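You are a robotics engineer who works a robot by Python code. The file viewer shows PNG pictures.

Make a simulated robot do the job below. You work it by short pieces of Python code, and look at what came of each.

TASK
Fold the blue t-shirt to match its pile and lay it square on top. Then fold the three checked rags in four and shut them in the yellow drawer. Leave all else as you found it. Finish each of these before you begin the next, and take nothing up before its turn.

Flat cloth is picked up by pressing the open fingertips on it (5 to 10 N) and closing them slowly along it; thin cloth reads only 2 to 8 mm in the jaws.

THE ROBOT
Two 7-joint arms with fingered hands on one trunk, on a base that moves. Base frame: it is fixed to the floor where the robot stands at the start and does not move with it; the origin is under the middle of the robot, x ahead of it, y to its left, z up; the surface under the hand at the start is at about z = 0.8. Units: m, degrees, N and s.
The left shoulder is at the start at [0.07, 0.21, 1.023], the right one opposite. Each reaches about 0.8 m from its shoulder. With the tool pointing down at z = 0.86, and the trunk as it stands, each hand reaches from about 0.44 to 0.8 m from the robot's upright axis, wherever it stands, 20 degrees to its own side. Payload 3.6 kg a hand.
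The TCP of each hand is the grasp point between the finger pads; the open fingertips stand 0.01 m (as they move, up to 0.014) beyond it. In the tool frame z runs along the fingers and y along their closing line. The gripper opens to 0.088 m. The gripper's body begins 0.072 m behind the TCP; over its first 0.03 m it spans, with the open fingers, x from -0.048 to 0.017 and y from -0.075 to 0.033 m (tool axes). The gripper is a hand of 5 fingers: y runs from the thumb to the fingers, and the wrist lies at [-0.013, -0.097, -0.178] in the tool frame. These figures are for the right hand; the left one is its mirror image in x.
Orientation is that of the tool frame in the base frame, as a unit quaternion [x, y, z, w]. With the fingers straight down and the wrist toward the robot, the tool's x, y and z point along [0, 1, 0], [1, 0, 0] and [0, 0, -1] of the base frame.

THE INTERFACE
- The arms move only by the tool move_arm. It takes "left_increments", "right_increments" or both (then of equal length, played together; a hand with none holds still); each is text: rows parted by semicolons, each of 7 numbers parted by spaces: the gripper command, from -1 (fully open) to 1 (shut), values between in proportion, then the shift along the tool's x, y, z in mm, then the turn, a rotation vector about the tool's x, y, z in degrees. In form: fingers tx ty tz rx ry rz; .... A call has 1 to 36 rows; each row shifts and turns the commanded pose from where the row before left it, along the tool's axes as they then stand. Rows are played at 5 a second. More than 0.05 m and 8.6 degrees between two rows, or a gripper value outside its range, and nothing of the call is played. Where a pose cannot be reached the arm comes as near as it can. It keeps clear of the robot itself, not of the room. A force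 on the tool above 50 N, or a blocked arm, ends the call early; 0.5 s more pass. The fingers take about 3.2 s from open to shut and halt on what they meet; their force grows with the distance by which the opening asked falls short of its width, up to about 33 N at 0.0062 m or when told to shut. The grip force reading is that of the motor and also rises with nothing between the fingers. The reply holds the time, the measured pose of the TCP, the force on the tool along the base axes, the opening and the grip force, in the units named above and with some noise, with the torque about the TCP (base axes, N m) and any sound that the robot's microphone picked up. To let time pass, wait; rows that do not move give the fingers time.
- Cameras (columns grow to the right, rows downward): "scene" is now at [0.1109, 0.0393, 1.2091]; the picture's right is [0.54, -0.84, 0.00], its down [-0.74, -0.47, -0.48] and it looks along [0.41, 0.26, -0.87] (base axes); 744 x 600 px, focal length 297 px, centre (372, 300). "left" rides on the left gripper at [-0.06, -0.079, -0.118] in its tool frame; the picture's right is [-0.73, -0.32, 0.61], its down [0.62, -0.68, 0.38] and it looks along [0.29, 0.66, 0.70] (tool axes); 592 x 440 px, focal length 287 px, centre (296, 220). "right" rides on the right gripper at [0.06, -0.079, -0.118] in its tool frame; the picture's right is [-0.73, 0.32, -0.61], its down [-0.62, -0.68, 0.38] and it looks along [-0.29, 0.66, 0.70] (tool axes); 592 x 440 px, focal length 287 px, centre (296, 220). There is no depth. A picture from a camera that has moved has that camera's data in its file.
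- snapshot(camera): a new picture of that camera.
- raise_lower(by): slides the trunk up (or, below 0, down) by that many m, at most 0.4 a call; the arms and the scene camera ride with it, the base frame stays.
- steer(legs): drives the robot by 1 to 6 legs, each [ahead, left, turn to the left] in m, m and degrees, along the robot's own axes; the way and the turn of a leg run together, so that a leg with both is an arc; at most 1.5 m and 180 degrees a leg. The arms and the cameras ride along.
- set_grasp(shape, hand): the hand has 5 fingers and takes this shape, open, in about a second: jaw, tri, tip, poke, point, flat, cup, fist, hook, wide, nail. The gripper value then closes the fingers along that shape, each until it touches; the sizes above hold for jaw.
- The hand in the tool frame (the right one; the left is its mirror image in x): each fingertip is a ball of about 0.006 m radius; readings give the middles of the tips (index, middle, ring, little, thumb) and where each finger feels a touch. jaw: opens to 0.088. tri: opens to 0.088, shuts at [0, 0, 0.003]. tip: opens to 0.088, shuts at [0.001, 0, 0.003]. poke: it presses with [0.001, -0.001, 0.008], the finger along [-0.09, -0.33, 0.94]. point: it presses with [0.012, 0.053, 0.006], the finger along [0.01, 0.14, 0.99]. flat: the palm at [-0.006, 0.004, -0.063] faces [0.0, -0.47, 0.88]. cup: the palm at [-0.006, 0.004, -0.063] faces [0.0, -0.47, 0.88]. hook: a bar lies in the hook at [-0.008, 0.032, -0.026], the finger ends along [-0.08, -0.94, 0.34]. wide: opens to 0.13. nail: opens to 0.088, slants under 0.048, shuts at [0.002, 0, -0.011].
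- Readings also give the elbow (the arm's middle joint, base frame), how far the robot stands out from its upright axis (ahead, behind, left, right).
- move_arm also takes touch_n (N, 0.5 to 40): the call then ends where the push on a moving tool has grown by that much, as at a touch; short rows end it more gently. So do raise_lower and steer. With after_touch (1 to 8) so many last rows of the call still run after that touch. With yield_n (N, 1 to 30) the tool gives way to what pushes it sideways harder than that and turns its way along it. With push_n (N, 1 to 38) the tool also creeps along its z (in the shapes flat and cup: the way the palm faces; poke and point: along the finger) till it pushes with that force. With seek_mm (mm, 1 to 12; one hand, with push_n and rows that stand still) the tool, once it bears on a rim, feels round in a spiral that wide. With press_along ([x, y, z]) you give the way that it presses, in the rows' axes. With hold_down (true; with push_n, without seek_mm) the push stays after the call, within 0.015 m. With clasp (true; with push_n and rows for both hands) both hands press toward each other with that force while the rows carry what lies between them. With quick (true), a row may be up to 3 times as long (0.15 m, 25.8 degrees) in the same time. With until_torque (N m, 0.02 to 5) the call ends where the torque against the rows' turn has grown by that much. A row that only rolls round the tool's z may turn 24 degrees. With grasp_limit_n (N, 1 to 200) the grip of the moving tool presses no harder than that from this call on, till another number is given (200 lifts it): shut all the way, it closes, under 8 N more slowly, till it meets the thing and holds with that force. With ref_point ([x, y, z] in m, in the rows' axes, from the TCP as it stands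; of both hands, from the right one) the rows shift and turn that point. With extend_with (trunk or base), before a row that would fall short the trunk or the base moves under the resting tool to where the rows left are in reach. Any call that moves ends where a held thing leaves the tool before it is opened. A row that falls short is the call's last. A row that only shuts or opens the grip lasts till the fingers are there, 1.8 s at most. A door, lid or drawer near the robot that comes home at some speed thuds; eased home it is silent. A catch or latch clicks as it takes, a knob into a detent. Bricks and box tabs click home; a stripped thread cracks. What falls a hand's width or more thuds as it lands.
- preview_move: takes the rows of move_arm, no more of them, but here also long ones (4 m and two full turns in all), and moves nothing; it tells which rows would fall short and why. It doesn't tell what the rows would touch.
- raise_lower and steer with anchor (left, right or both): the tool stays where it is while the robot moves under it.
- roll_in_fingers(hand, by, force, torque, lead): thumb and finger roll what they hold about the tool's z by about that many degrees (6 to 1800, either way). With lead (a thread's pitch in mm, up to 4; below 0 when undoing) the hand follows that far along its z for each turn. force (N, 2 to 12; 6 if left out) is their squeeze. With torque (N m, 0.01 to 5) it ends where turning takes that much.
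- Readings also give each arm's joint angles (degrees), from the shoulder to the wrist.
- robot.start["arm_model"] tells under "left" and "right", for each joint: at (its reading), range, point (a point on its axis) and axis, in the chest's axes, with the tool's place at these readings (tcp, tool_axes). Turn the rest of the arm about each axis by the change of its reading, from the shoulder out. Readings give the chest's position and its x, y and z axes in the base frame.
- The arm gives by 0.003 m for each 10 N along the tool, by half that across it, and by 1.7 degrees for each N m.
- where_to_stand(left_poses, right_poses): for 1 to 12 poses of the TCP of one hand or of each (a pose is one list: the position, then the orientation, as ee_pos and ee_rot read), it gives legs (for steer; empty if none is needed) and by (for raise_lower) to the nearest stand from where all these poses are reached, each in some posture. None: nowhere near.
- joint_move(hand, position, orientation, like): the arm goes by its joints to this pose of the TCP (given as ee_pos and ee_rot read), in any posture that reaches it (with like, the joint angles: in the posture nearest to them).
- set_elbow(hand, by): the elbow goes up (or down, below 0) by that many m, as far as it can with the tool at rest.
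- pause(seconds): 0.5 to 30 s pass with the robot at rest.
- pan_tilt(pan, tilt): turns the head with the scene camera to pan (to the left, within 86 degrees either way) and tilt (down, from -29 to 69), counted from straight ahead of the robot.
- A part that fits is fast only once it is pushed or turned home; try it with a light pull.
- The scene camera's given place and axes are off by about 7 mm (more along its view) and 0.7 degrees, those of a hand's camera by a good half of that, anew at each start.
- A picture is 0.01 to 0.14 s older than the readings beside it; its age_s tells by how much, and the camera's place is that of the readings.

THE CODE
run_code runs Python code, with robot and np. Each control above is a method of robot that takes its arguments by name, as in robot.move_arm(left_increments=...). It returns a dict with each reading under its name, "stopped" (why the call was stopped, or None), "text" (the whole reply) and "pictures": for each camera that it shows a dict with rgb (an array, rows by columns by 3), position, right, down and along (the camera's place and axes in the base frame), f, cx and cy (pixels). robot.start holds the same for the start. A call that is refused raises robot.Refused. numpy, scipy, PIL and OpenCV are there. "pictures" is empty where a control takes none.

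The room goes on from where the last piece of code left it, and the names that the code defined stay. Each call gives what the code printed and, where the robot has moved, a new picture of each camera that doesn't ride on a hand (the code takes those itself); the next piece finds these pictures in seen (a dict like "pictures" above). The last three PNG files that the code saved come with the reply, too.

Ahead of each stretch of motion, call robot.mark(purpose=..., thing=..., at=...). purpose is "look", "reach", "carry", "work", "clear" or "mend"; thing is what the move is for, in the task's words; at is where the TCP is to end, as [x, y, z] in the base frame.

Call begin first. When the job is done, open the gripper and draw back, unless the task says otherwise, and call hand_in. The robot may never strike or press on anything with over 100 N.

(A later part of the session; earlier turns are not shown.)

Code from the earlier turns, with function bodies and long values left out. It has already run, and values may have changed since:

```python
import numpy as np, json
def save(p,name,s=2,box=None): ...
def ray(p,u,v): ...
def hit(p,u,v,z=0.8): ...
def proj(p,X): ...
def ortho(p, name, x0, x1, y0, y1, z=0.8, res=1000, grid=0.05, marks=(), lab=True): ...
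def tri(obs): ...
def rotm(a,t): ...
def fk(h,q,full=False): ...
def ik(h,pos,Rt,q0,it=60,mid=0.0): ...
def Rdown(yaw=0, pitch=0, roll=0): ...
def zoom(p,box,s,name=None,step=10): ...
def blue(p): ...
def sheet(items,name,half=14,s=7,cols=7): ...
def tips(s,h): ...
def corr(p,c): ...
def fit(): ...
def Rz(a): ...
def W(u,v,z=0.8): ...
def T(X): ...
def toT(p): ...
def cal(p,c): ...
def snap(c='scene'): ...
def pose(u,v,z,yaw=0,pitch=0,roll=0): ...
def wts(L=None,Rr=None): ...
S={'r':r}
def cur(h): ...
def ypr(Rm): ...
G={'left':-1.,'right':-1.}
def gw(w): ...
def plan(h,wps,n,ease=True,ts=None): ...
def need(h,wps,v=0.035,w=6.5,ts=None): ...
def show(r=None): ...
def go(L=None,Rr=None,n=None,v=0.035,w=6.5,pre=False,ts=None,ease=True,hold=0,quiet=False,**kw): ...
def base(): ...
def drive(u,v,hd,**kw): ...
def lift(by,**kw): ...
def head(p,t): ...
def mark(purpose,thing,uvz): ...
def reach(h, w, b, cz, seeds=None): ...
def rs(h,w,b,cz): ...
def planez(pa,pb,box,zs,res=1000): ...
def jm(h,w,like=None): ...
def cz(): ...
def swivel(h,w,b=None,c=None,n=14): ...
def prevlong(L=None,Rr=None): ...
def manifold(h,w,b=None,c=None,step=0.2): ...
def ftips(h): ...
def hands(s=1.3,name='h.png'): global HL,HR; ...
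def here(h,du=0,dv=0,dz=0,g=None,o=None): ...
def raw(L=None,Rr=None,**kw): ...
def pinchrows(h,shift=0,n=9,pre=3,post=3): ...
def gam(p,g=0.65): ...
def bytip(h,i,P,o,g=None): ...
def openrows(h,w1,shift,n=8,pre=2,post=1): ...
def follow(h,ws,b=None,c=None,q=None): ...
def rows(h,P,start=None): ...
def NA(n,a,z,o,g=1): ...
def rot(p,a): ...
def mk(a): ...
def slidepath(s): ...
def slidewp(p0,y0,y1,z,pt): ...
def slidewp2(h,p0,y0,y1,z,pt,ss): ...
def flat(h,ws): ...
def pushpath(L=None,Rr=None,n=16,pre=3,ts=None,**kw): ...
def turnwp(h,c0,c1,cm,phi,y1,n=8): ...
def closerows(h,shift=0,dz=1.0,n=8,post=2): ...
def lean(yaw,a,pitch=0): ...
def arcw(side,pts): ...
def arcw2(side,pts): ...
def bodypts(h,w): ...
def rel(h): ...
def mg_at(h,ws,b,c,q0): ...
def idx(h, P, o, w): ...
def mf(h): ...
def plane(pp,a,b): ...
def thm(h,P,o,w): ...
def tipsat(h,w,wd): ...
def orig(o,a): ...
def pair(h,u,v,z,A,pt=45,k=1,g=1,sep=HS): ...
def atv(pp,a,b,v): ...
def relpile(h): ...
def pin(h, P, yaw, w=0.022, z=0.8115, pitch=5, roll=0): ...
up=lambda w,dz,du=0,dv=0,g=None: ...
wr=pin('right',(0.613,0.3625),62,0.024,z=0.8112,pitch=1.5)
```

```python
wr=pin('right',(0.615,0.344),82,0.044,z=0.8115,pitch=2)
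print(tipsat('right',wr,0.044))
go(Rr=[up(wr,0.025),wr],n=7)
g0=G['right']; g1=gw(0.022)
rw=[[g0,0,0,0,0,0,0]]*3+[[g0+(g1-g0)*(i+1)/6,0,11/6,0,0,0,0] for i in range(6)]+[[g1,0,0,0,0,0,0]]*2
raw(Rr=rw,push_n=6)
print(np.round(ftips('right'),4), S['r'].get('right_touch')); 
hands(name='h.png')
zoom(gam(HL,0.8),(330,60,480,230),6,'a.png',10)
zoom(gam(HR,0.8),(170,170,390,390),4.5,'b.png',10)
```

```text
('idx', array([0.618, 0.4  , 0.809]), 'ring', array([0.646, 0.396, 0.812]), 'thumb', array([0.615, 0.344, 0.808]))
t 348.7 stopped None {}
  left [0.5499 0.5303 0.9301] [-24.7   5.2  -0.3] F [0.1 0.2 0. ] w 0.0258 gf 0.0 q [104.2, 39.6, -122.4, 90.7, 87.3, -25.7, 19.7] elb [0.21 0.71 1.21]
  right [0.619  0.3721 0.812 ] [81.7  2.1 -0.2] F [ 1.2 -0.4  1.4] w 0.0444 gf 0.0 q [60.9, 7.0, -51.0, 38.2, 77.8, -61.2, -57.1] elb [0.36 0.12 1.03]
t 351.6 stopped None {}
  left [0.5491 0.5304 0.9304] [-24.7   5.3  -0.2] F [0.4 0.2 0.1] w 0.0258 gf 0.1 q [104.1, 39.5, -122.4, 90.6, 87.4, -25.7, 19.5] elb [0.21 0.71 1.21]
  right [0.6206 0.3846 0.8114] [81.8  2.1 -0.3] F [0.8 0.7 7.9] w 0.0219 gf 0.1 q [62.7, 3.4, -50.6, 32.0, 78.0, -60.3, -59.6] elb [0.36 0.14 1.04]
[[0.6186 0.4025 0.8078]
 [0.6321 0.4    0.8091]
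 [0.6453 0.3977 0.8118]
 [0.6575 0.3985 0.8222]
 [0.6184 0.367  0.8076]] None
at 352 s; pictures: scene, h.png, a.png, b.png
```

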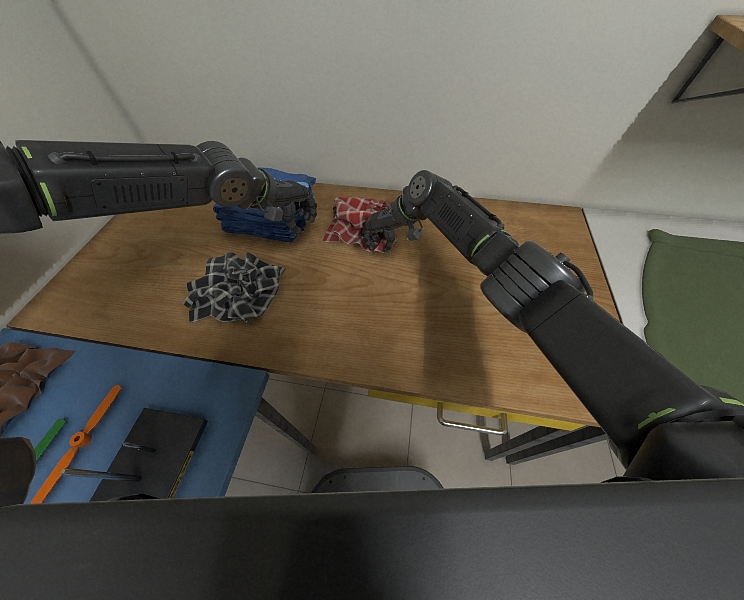

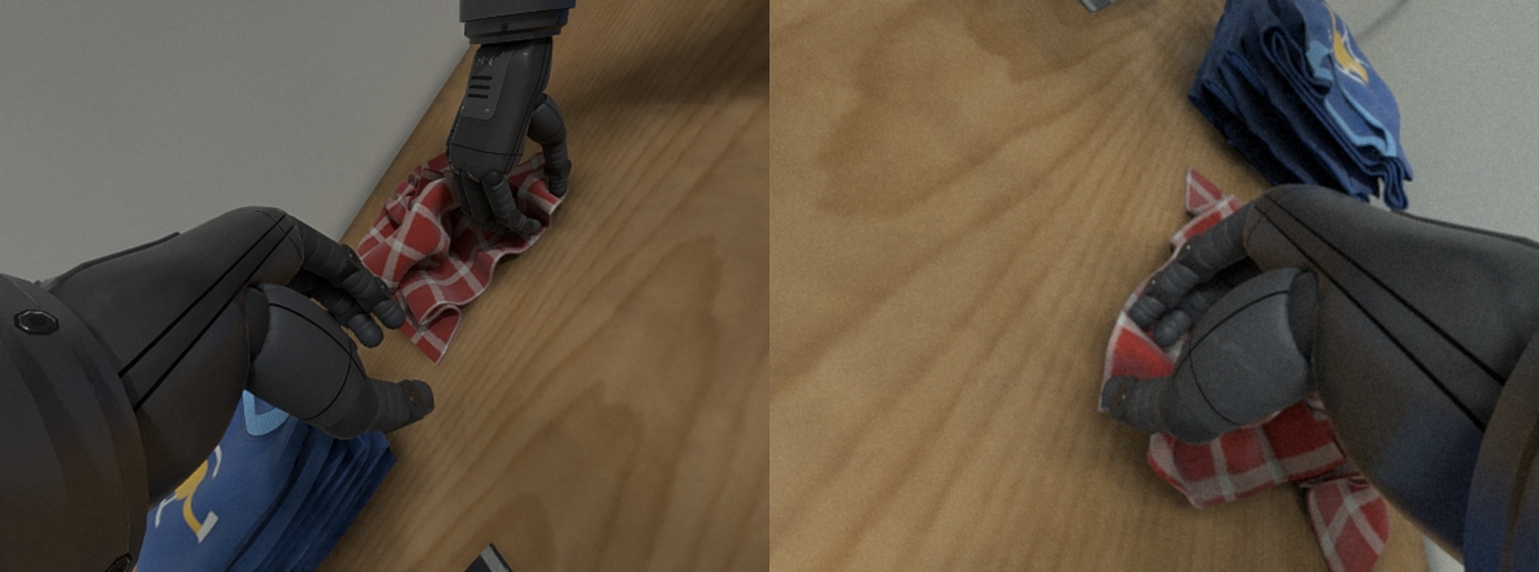

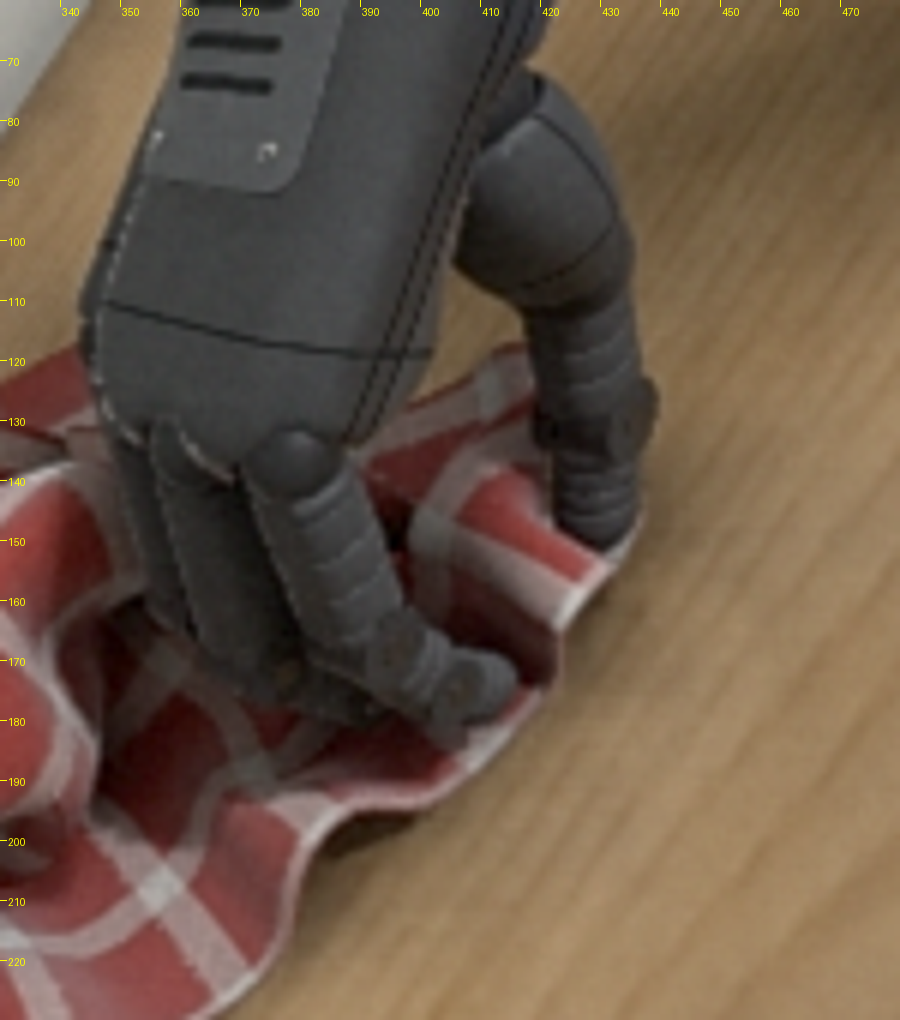

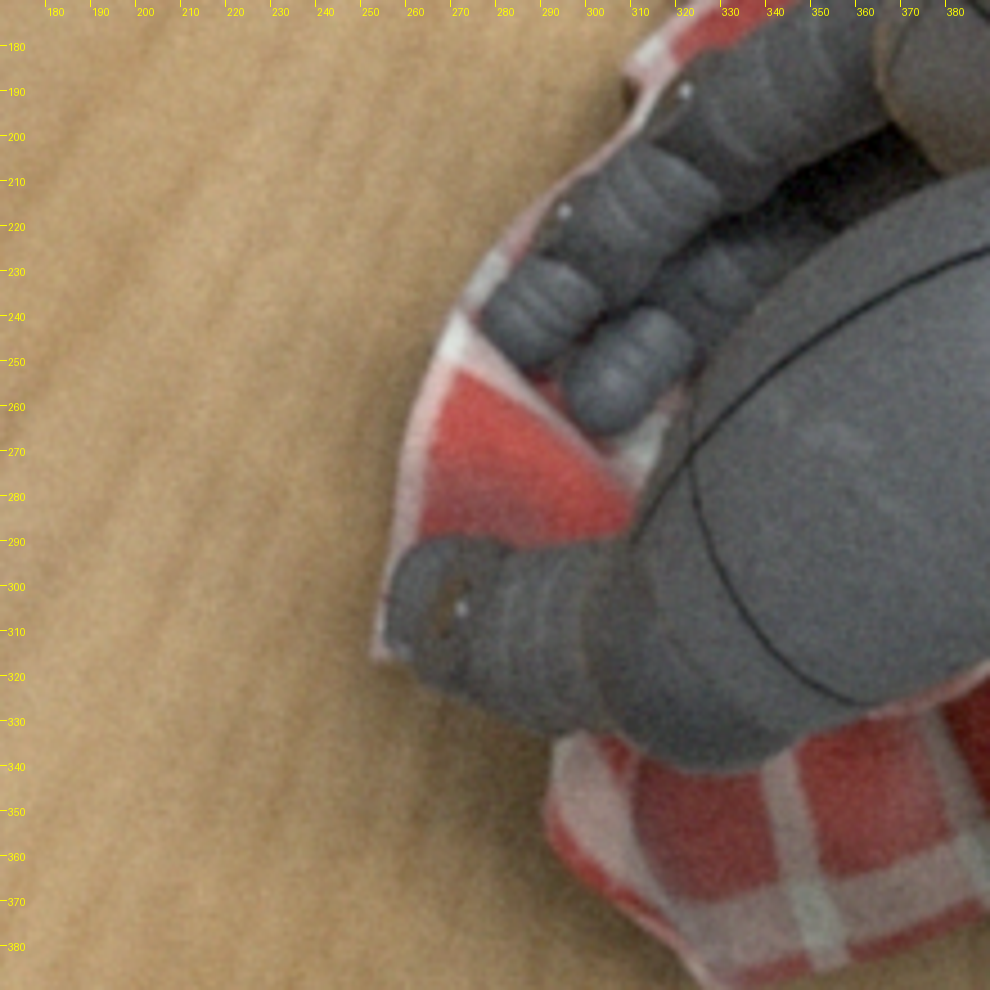

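```python
raw(Rr=closerows('right',10,0,n=7,post=3),grasp_limit_n=12)
print(np.round(ftips('right'),4)); 
hands(name='a.png')
mark('work','red checked rag',(0.59,0.33,0.86))
go(Rr=[here('right',dz=0.02,du=-0.002,dv=-0.008),(0.585,0.32,0.86,70,10,0,1)],v=0.02)
p=snap('scene'); hands()
```

```text
t 354.1 stopped None {}
  left [0.5496 0.53   0.9302] [-24.7   5.2  -0.3] F [ 0.4  0.  -0.1] w 0.0258 gf 0.1 q [104.1, 39.6, -122.4, 90.6, 87.4, -25.7, 19.6] elb [0.21 0.71 1.21]
  right [0.6228 0.3934 0.8101] [81.7  2.1 -0.2] F [ 0.8 -1.   5.6] w 0.0075 gf 11.8 q [64.4, 0.3, -49.9, 26.0, 78.5, -59.6, -62.5] elb [0.36 0.16 1.05]
[[0.6187 0.4006 0.8074]
 [0.633  0.4011 0.8072]
 [0.6462 0.3945 0.81  ]
 [0.6595 0.3936 0.8203]
 [0.6213 0.3894 0.8101]]
t 356.1 stopped None {}
  left [0.5498 0.5297 0.9302] [-24.7   5.2  -0.3] F [0.2 0.2 0.3] w 0.0258 gf 0.1 q [104.1, 39.6, -122.4, 90.6, 87.4, -25.7, 19.5] elb [0.21 0.71 1.21]
  right [0.5838 0.3187 0.8614] [70.2 10.1 -0.1] F [ 0.9 -0.4  1.4] w 0.0075 gf 11.4 q [47.8, 27.7, -46.2, 79.8, 70.9, -57.5, -29.3] elb [0.33 0.   0.99]
at 356 s; pictures: scene, a.png, h.png
```

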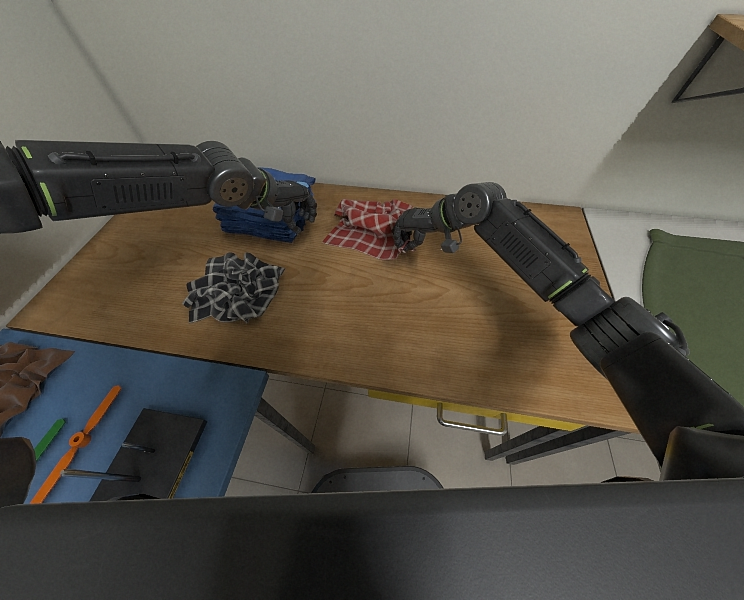

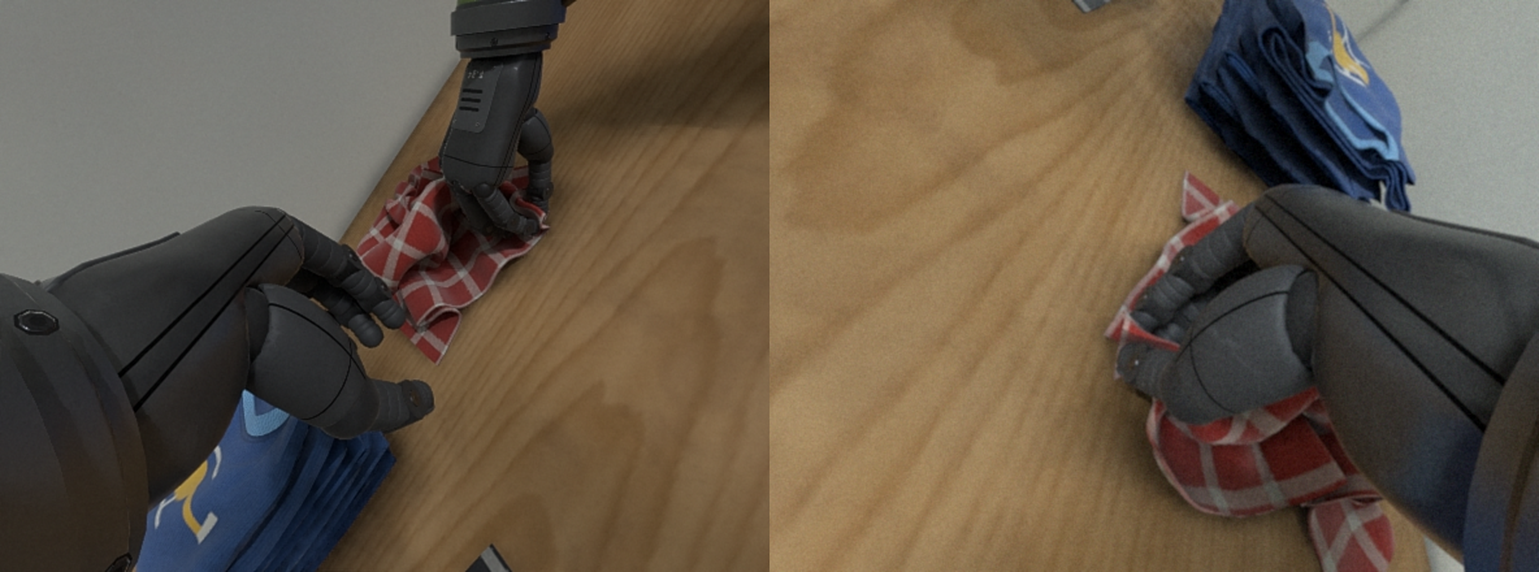

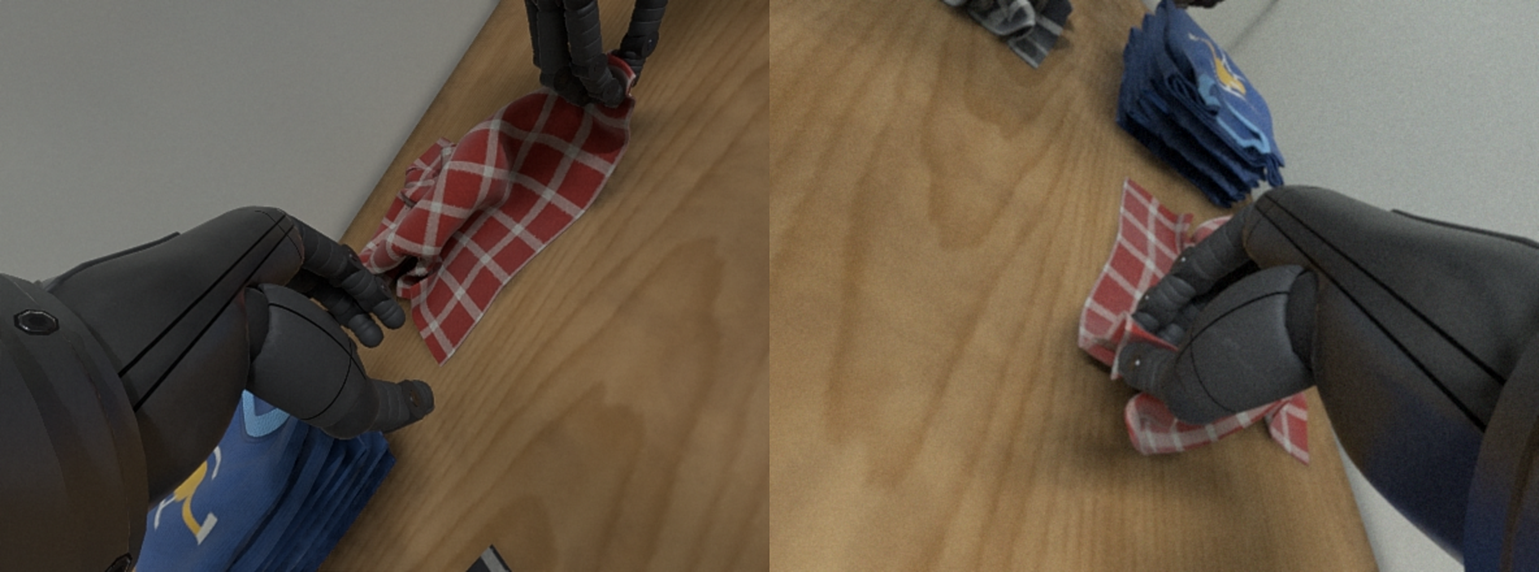

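```python
go(Rr=[(0.555,0.275,0.845,72,5,0,1),(0.548,0.262,0.8125,72,2,0,1)],v=0.02)
raw(Rr=openrows('right',0.044,-20,n=8,pre=0,post=1))
hands(name='a.png')
go(L=[(0.565,0.50,0.90,-45,2,0,gw(0.026))],Rr=[here('right',dz=0.02),here('right',dz=0.04,du=0.004,dv=-0.012,o=(55,2,0),g=gw(0.028))],n=8)
p=snap('scene'); hands()
```

```text
t 357.9 stopped None {}
  left [0.5499 0.5297 0.9301] [-24.7   5.2  -0.3] F [0.  0.1 0.2] w 0.0258 gf 0.1 q [104.0, 39.5, -122.4, 90.5, 87.3, -25.6, 19.6] elb [0.21 0.71 1.21]
  right [0.5479 0.2624 0.8116] [71.8  2.1  0. ] F [0.7 0.1 0.8] w 0.0075 gf 11.8 q [42.6, 35.3, -49.1, 85.8, 70.4, -59.2, -29.4] elb [ 0.31 -0.04  0.98]
t 359.9 stopped None {}
  left [0.5499 0.5296 0.9301] [-24.7   5.2  -0.3] F [ 0.1 -0.   0.2] w 0.0258 gf 0.0 q [104.0, 39.5, -122.4, 90.5, 87.4, -25.6, 19.5] elb [0.21 0.71 1.21]
  right [0.5416 0.2431 0.8113] [71.8  2.1  0. ] F [ 0.9 -0.3  0.3] w 0.0435 gf 0.1 q [40.8, 38.5, -48.0, 88.4, 71.8, -59.1, -30.2] elb [ 0.3  -0.05  0.98]
t 362.9 stopped None {}
  left [0.5651 0.5007 0.9005] [-45.    1.9   0.2] F [ 0.2  0.1 -0.1] w 0.0258 gf 0.1 q [90.1, 33.6, -106.7, 74.6, 111.3, -37.3, -26.5] elb [0.24 0.69 1.16]
  right [0.5458 0.2319 0.8506] [55.3  1.9  0. ] F [0.5 0.1 0.2] w 0.0276 gf 0.0 q [40.4, 42.1, -45.6, 98.8, 59.2, -61.1, -4.5] elb [ 0.29 -0.07  0.99]
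at 363 s; pictures: scene, a.png, h.png
```

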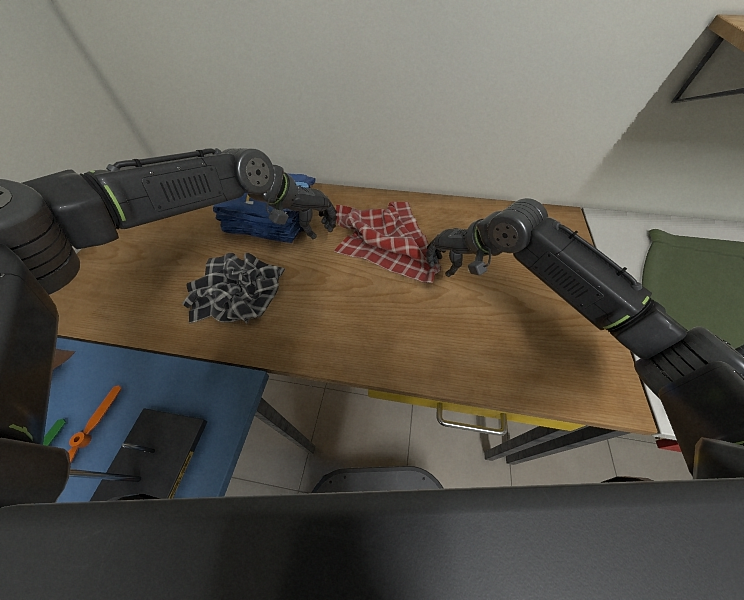

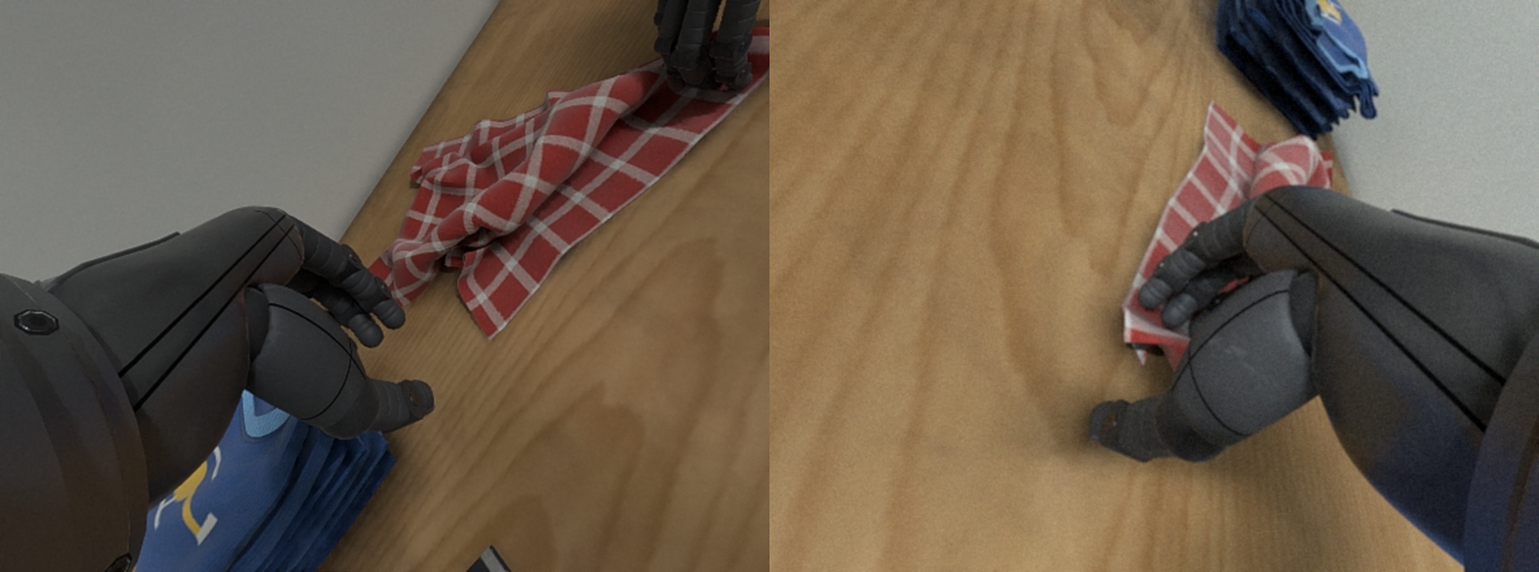

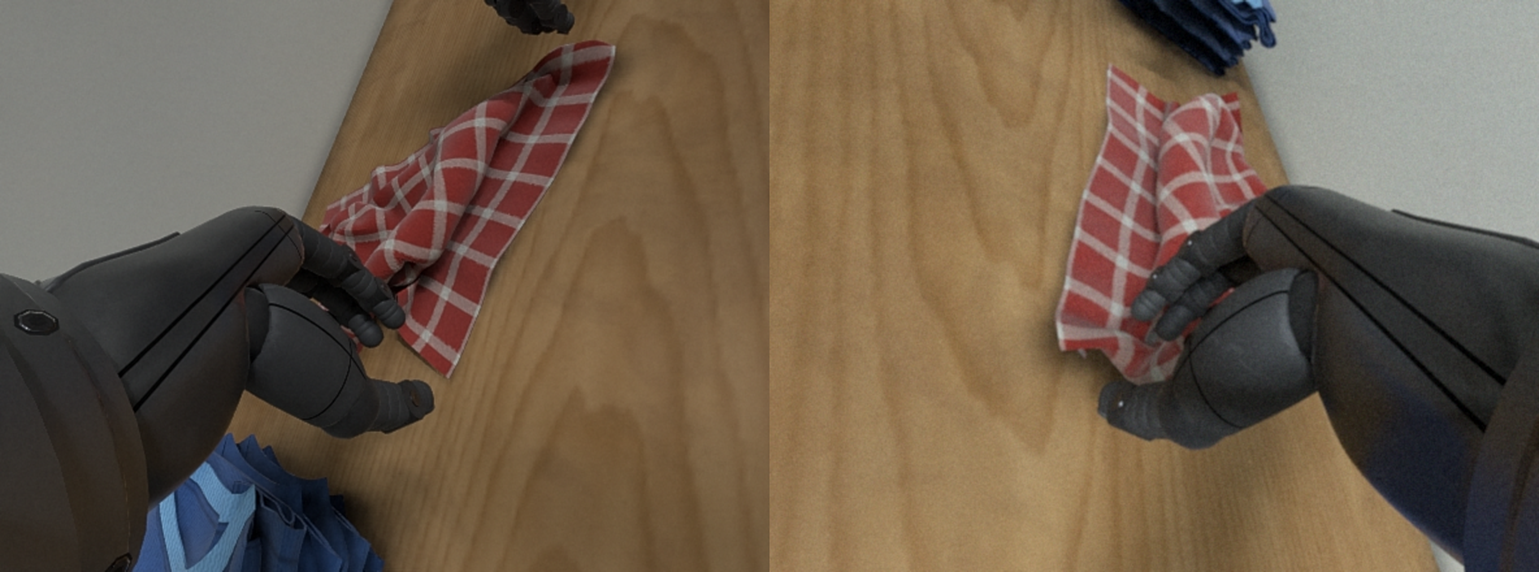

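```python
zoom(gam(HR,0.8),(200,200,340,320),7,'a.png',10)
zoom(gam(HL,0.8),(230,10,500,310),3.5,'b.png',20)
ortho(gam(p,0.8),'o.png',0.48,0.86,0.16,0.60,0.805,res=2200,grid=0.02);
```

```text
at 363 s; pictures: a.png, b.png, o.png
```

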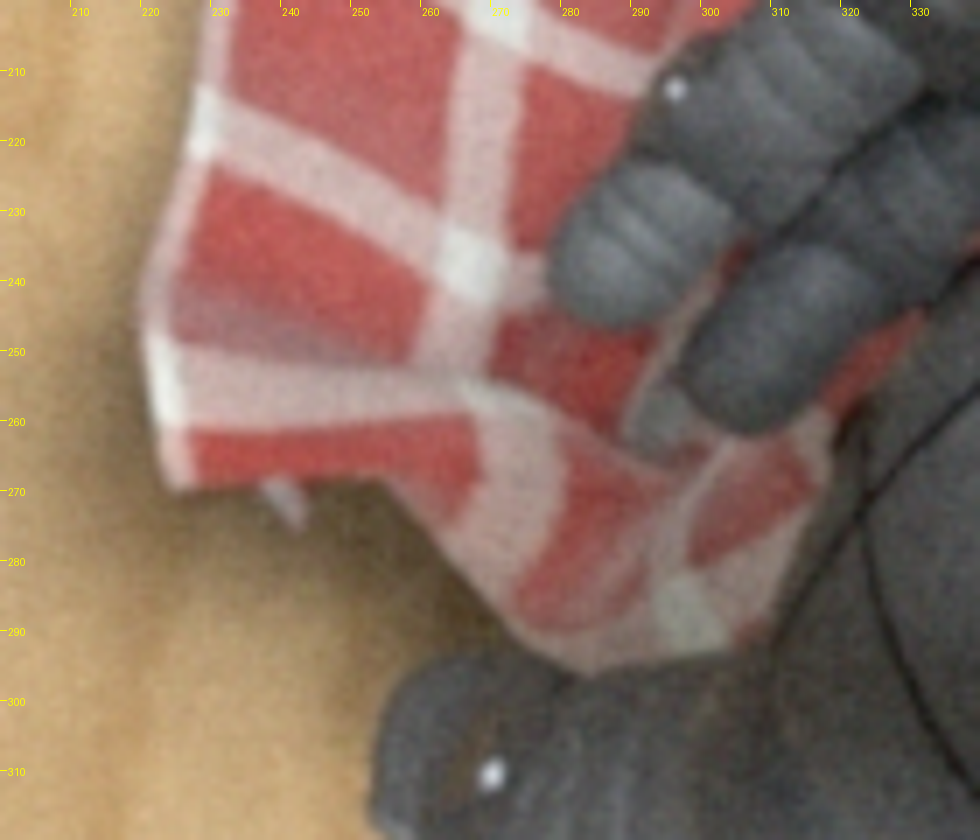

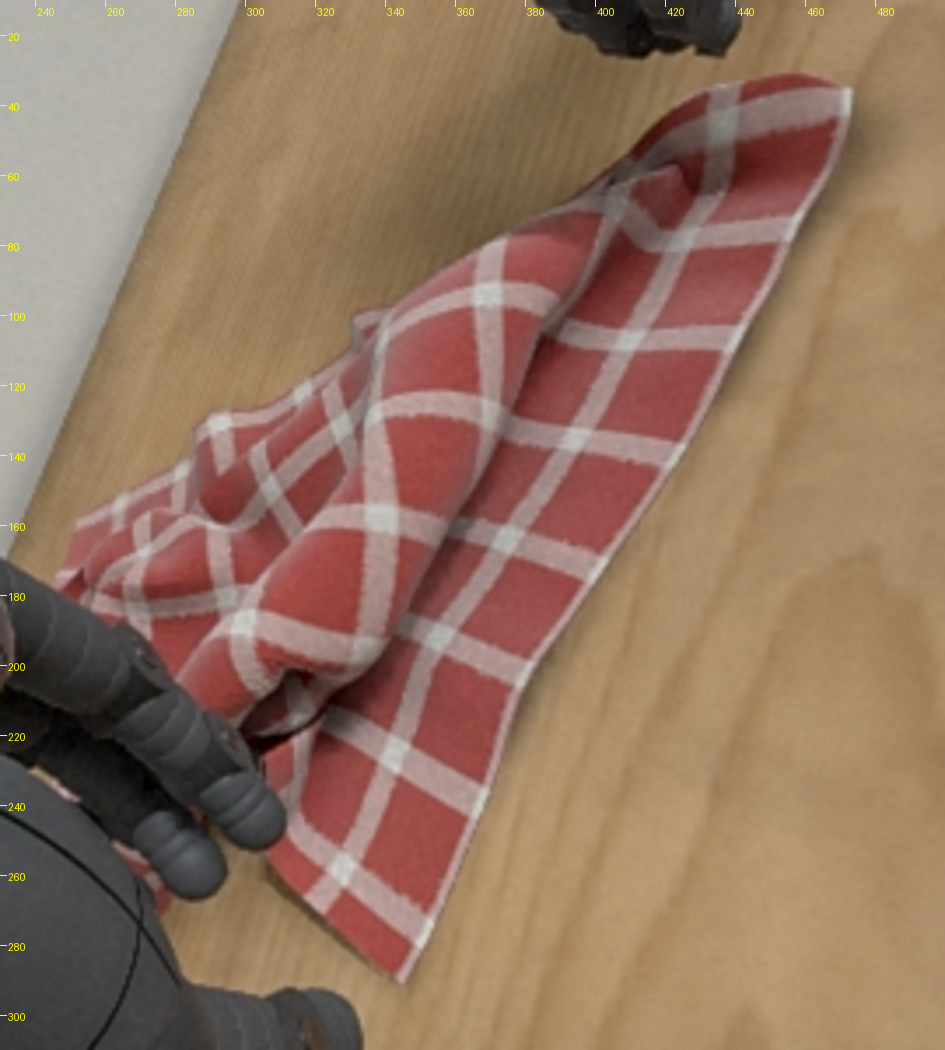

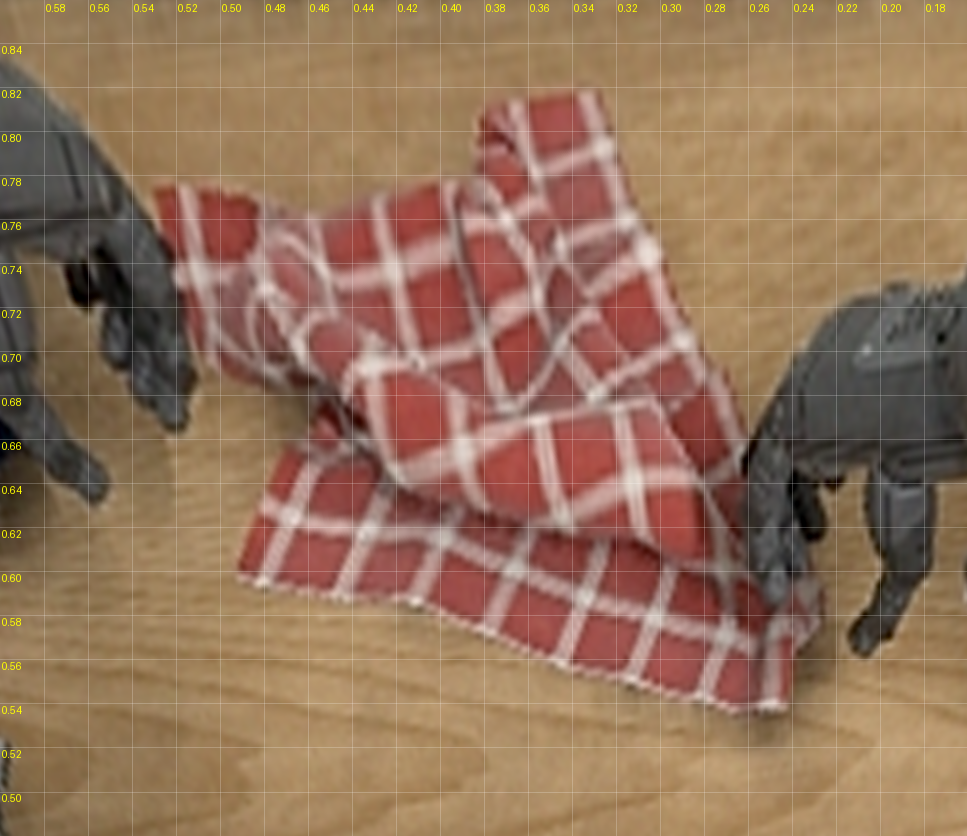

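```python
print(np.round(hit(HL,345,290,0.802),4),np.round(hit(HR,262,48,0.802),4))
def pinch(L=None,Rr=None,push=6,n=9,lim=12):
    a={}
    for h,on in (('left',L),('right',Rr)):
        if on:
            w=S['r'][h+'_width']; a[h]=pinchrows(h,500*(w-0.004),n=n,pre=3,post=3)
    return raw(L=a.get('left'),Rr=a.get('right'),push_n=push,grasp_limit_n=lim)
mark('reach','red checked rag',(0.612,0.467,0.81))
wl=pin('left',(0.6025,0.484),-56,0.03,z=0.8115,pitch=2)
print(tipsat('left',wl,0.03)); print(bodypts('left',wl))
go(L=[up(wl,0.03),wl],n=9)
pinch(L=True)
print(np.round(ftips('left'),4))
hands()
```

```text
[0.6011 0.4924 0.802 ] [0.5995 0.4998 0.802 ]
('idx', array([0.622, 0.446, 0.809]), 'ring', array([0.645, 0.462, 0.812]), 'thumb', array([0.602, 0.484, 0.808]))
{'cam': [0.518, 0.502, 0.927], 'wrist': [0.567, 0.559, 0.986], 'b0': [0.611, 0.558, 0.894], 'b1': [0.671, 0.468, 0.898], 'b2': [0.557, 0.522, 0.894], 'b3': [0.617, 0.432, 0.898], 'thumb_open': [0.598, 0.491, 0.809], 'index': [0.621, 0.447, 0.809], 'little': [0.655, 0.47, 0.824]}
t 365.1 stopped None {}
  left [0.6155 0.4664 0.8118] [-55.9   2.2   0.1] F [ 0.1 -0.   2.3] w 0.0288 gf 0.0 q [72.9, 9.6, -90.7, 29.2, 121.4, -50.7, -65.1] elb [0.29 0.57 1.07]
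  right [0.5453 0.2313 0.8511] [55.3  2.   0.1] F [0.4 0.  0.3] w 0.0276 gf 0.1 q [40.3, 42.1, -45.6, 98.9, 59.2, -61.1, -4.5] elb [ 0.29 -0.07  0.99]
t 367.1 stopped stopped in row 7 (left hand): the held thing left the tool; the commanded pose is now the measured one {}
  left [0.6168 0.4636 0.8095] [-55.9   2.2   0.1] F [ 0.5 -0.2  1.2] w 0.0141 gf 11.2 q [72.6, 8.4, -90.3, 27.5, 121.3, -50.9, -65.8] elb [0.29 0.57 1.07]
  right [0.5455 0.2315 0.8509] [55.3  2.   0.1] F [ 0.5 -0.1  0.2] w 0.0276 gf 0.1 q [40.4, 42.1, -45.6, 98.9, 59.2, -61.1, -4.5] elb [ 0.29 -0.07  0.99]
[[0.6177 0.4539 0.8077]
 [0.6311 0.459  0.8082]
 [0.6411 0.4675 0.8101]
 [0.6525 0.4741 0.8198]
 [0.6144 0.4653 0.8103]]
at 367 s; pictures: scene, h.png
```

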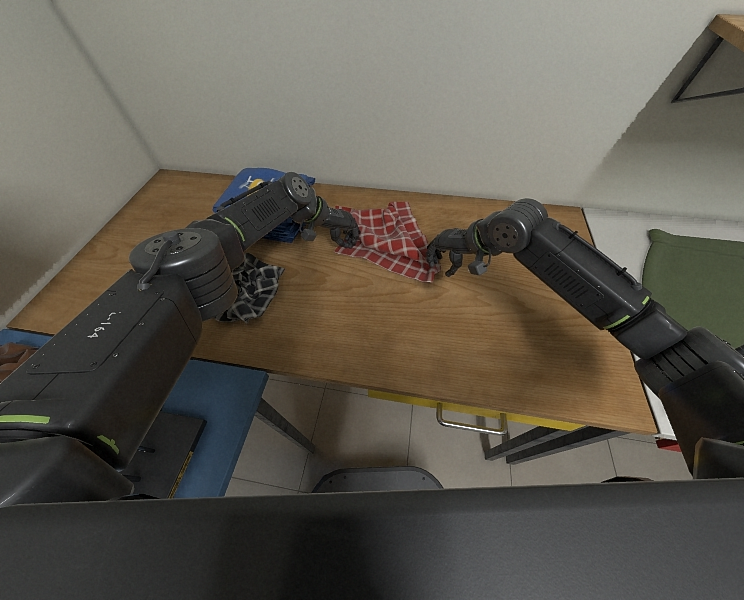

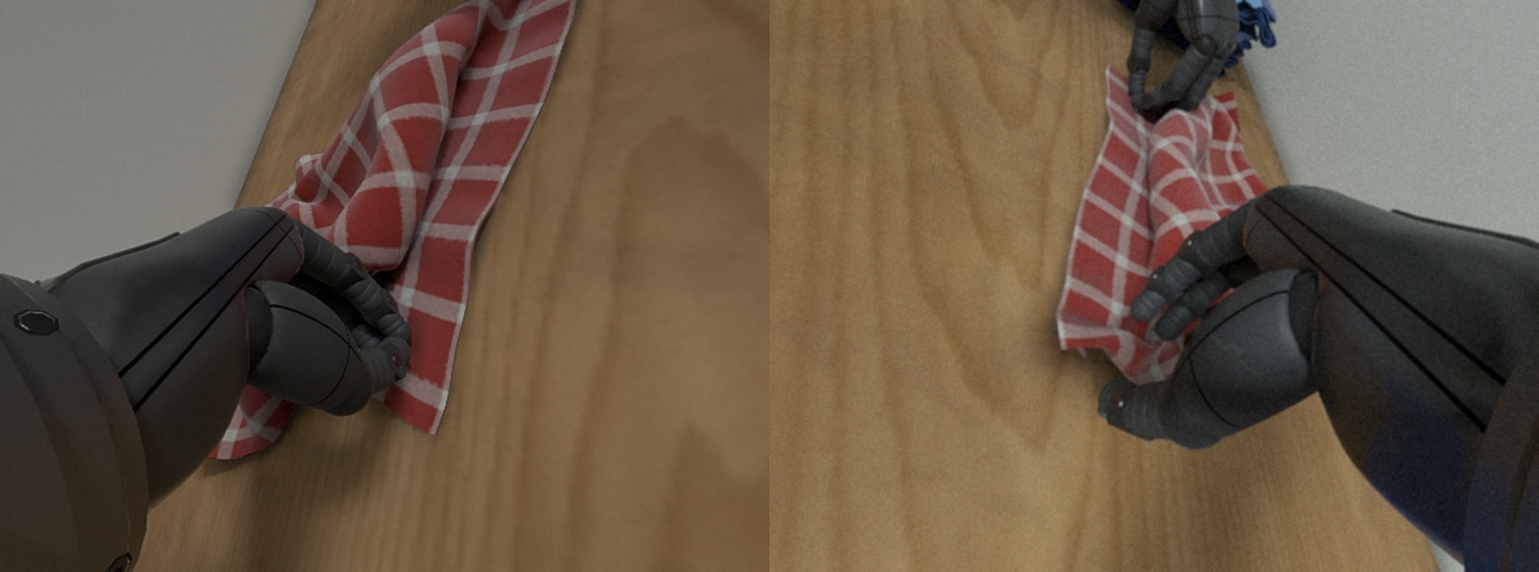

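```python
mark('mend','red checked rag',(0.612,0.467,0.81))
wl=pin('left',(0.604,0.487),-58,0.034,z=0.8125,pitch=-2.5)
print(tipsat('left',wl,0.034))
go(L=[here('left',dz=0.012),up(wl,0.016),wl],n=12,ts=[0.2,0.65,1.0],hold=3)
print(mf('left'),np.round(ftips('left'),4))
hands()
print(np.round(hit(HL,333,333,0.802),4))
```

```text
('idx', array([0.624, 0.445, 0.809]), 'ring', array([0.648, 0.46 , 0.812]), 'thumb', array([0.604, 0.487, 0.811]))
t 371.1 stopped None {}
  left [0.6168 0.4668 0.8121] [-57.9  -2.2   0.1] F [-0.2  0.2  0.4] w 0.0324 gf 0.1 q [72.8, -0.8, -79.8, 10.3, 110.9, -59.5, -72.2] elb [0.3  0.52 1.08]
  right [0.5457 0.2313 0.8508] [55.3  2.   0.1] F [ 0.9 -0.4  0.2] w 0.0276 gf 0.1 q [40.3, 42.1, -45.6, 98.9, 59.2, -61.0, -4.5] elb [ 0.29 -0.07  0.99]
[ 0.09 -0.02  0.55] [[0.6251 0.4444 0.8073]
 [0.6367 0.4518 0.8086]
 [0.649  0.4588 0.8105]
 [0.6608 0.4641 0.8217]
 [0.605  0.4864 0.8105]]
[0.6031 0.4952 0.802 ]
at 371 s; pictures: scene, h.png
```

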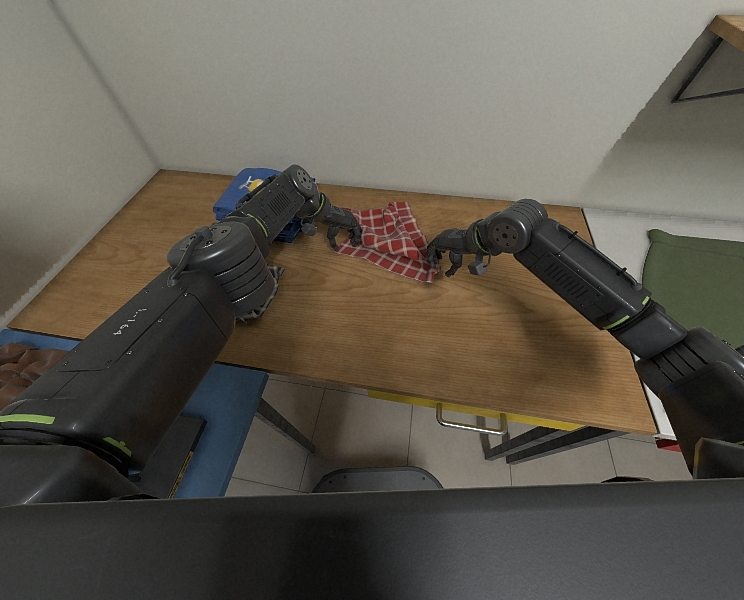

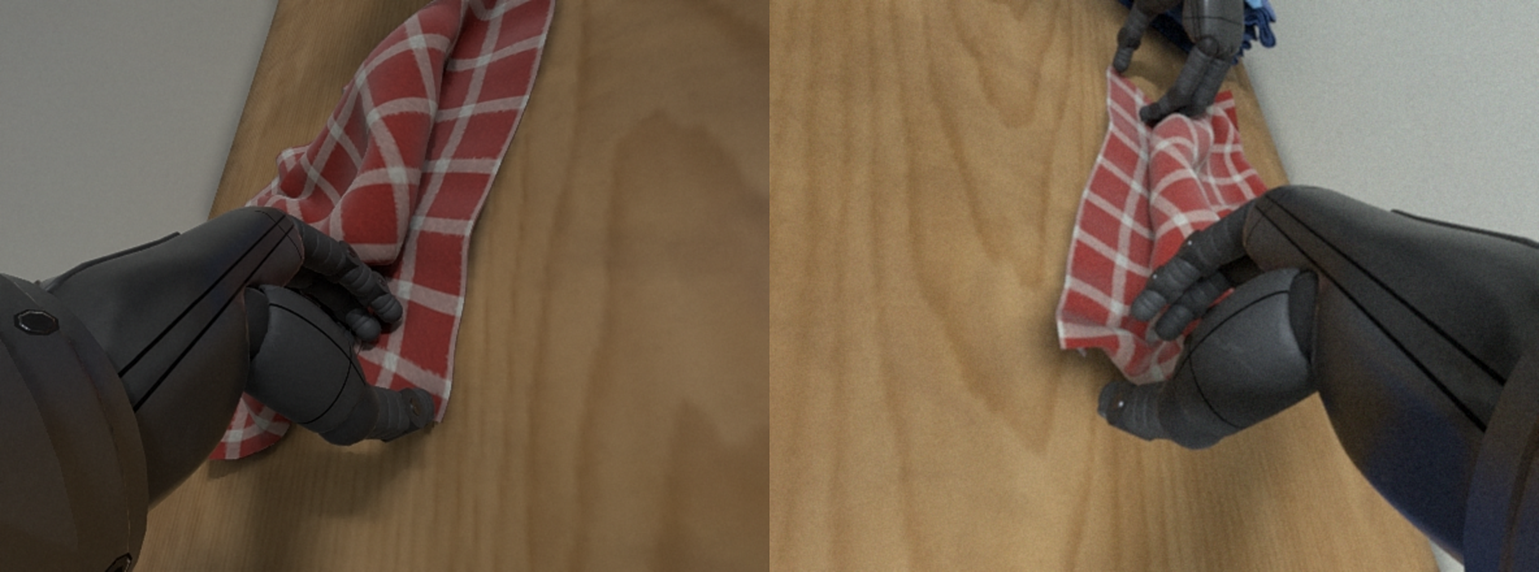

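```python
go(L=[here('left',du=0.0035,dv=-0.0035,dz=0.001)],n=2)
g0=G['left']; g1=gw(0.016)
rw=[[g0,0,0,0,0,0,0]]*3+[[g0+(g1-g0)*(i+1)/6,0,9/6,0,0,0,0] for i in range(6)]+[[g1,0,0,0,0,0,0]]*2
raw(L=rw,push_n=4,grasp_limit_n=12)
print(mf('left'),np.round(ftips('left'),4), S['r'].get('left_touch')); 
hands()
```

```text
t 372.2 stopped None {}
  left [0.6162 0.4647 0.812 ] [-57.9  -2.3   0. ] F [-0.2  0.   0.5] w 0.0324 gf 0.1 q [73.1, -2.7, -79.3, 6.8, 111.2, -60.2, -73.8] elb [0.3  0.51 1.08]
  right [0.5456 0.2315 0.8509] [55.3  2.   0.1] F [ 1.1 -0.3  0.1] w 0.0276 gf 0.2 q [40.3, 42.1, -45.6, 98.9, 59.2, -61.0, -4.5] elb [ 0.29 -0.07  0.99]
t 373.3 stopped None {}
  left [0.6155 0.4638 0.8116] [-57.8  -2.1  -0. ] F [ 1.1 -0.2  3.3] w 0.0315 gf 0.0 q [73.1, -3.7, -78.8, 4.6, 111.5, -60.5, -75.0] elb [0.3  0.5  1.08]
  right [0.5456 0.2312 0.8507] [55.3  2.   0.1] F [ 1.  -0.2  0.1] w 0.0276 gf 0.1 q [40.3, 42.0, -45.6, 98.8, 59.2, -61.0, -4.5] elb [ 0.29 -0.07  0.99]
[ 1.08 -0.2   3.3 ] [[0.6232 0.4423 0.8081]
 [0.635  0.4499 0.808 ]
 [0.6468 0.4572 0.8104]
 [0.6581 0.4621 0.8206]
 [0.603  0.4821 0.8104]] None
at 373 s; pictures: scene, h.png
```

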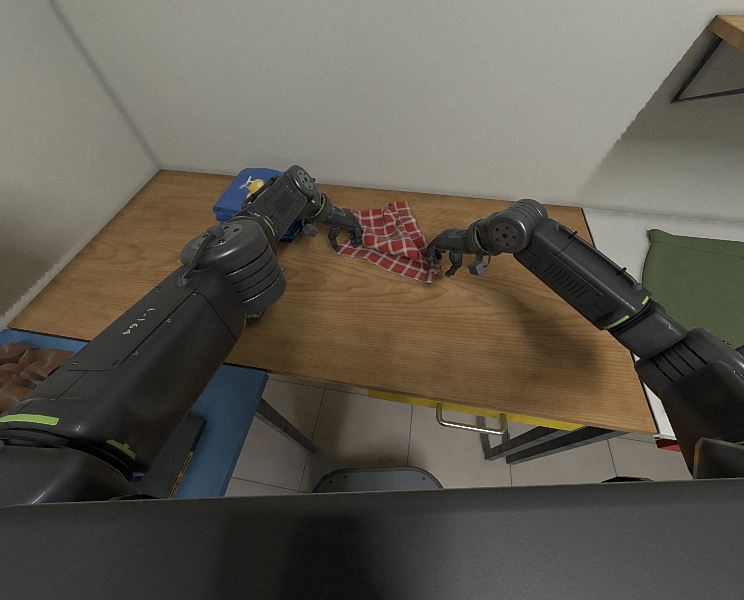

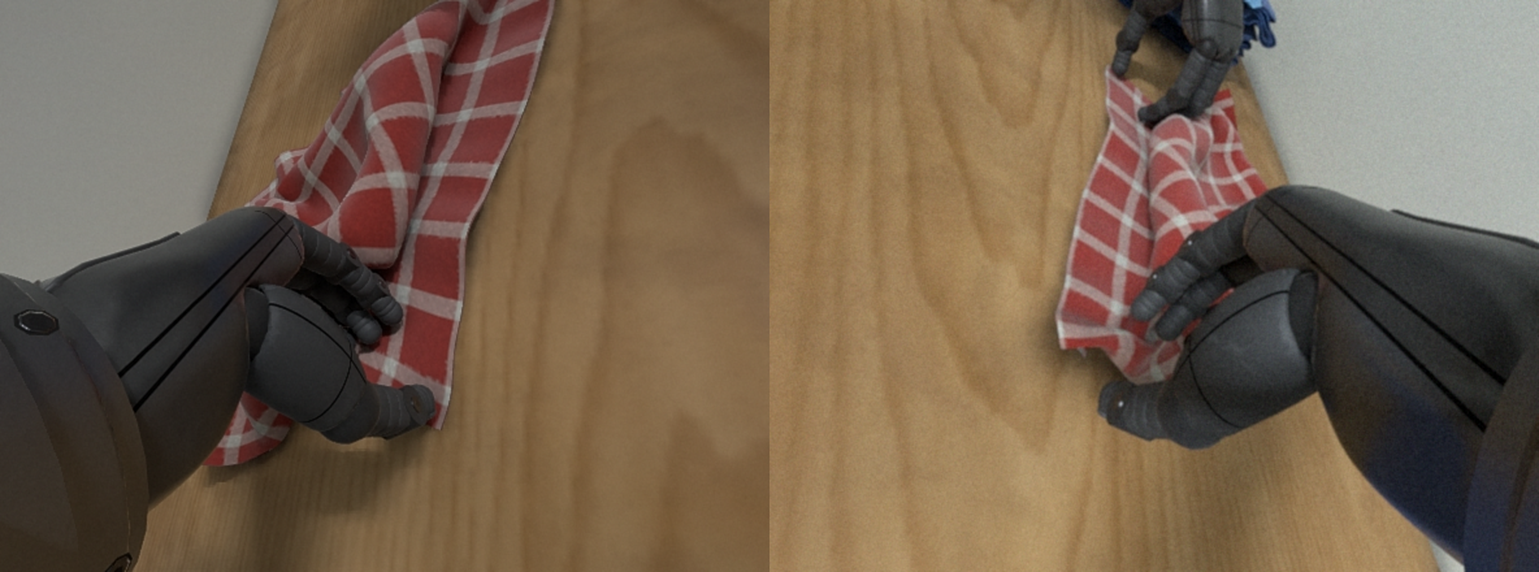

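```python
go(L=[here('left',dz=-0.0008,o=(-57.8,-0.2,0),g=gw(0.032))],n=2,hold=2)
print(mf('left'),np.round(ftips('left'),4))
g0=gw(0.032); g1=gw(0.016)
rw=[[g0+(g1-g0)*(i+1)/6,0,0,0,0,0,0] for i in range(6)]+[[g1,0,0,0,0,0,0]]*2
raw(L=rw)
print(mf('left'),np.round(ftips('left'),4), S['r'].get('left_touch')); 
hands()
```

```text
t 374.9 stopped None {}
  left [0.6161 0.4642 0.8111] [-57.9  -0.6  -0.2] F [0.6 0.3 1.6] w 0.0312 gf 0.0 q [71.3, 3.2, -77.5, 18.3, 108.1, -57.8, -68.7] elb [0.29 0.54 1.07]
  right [0.5456 0.2315 0.8509] [55.3  2.   0.1] F [1.  0.  0.2] w 0.0276 gf 0.1 q [40.3, 42.0, -45.6, 98.8, 59.2, -61.0, -4.5] elb [ 0.29 -0.07  0.99]
[0.32 0.05 1.23] [[0.623  0.4439 0.8078]
 [0.6356 0.4502 0.8081]
 [0.648  0.4573 0.8105]
 [0.6586 0.4626 0.8207]
 [0.604  0.4837 0.8087]]
t 376.8 stopped stopped in row 7 (left hand): the held thing left the tool; the commanded pose is now the measured one {}
  left [0.6161 0.464  0.8105] [-57.9  -0.7  -0.1] F [0.3 0.1 0.7] w 0.0153 gf 0.0 q [71.3, 3.1, -77.6, 18.3, 108.1, -57.8, -68.7] elb [0.29 0.54 1.07]
  right [0.5456 0.2316 0.8509] [55.3  2.   0.1] F [1.  0.1 0.4] w 0.0276 gf 0.0 q [40.3, 42.1, -45.6, 98.8, 59.2, -61.0, -4.5] elb [ 0.29 -0.07  0.99]
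[ 0.47 -0.08  0.47] [[0.6186 0.4513 0.807 ]
 [0.6309 0.4581 0.8072]
 [0.6421 0.4654 0.8101]
 [0.6552 0.4701 0.8208]
 [0.6105 0.4719 0.8099]] None
at 377 s; pictures: scene, h.png
```

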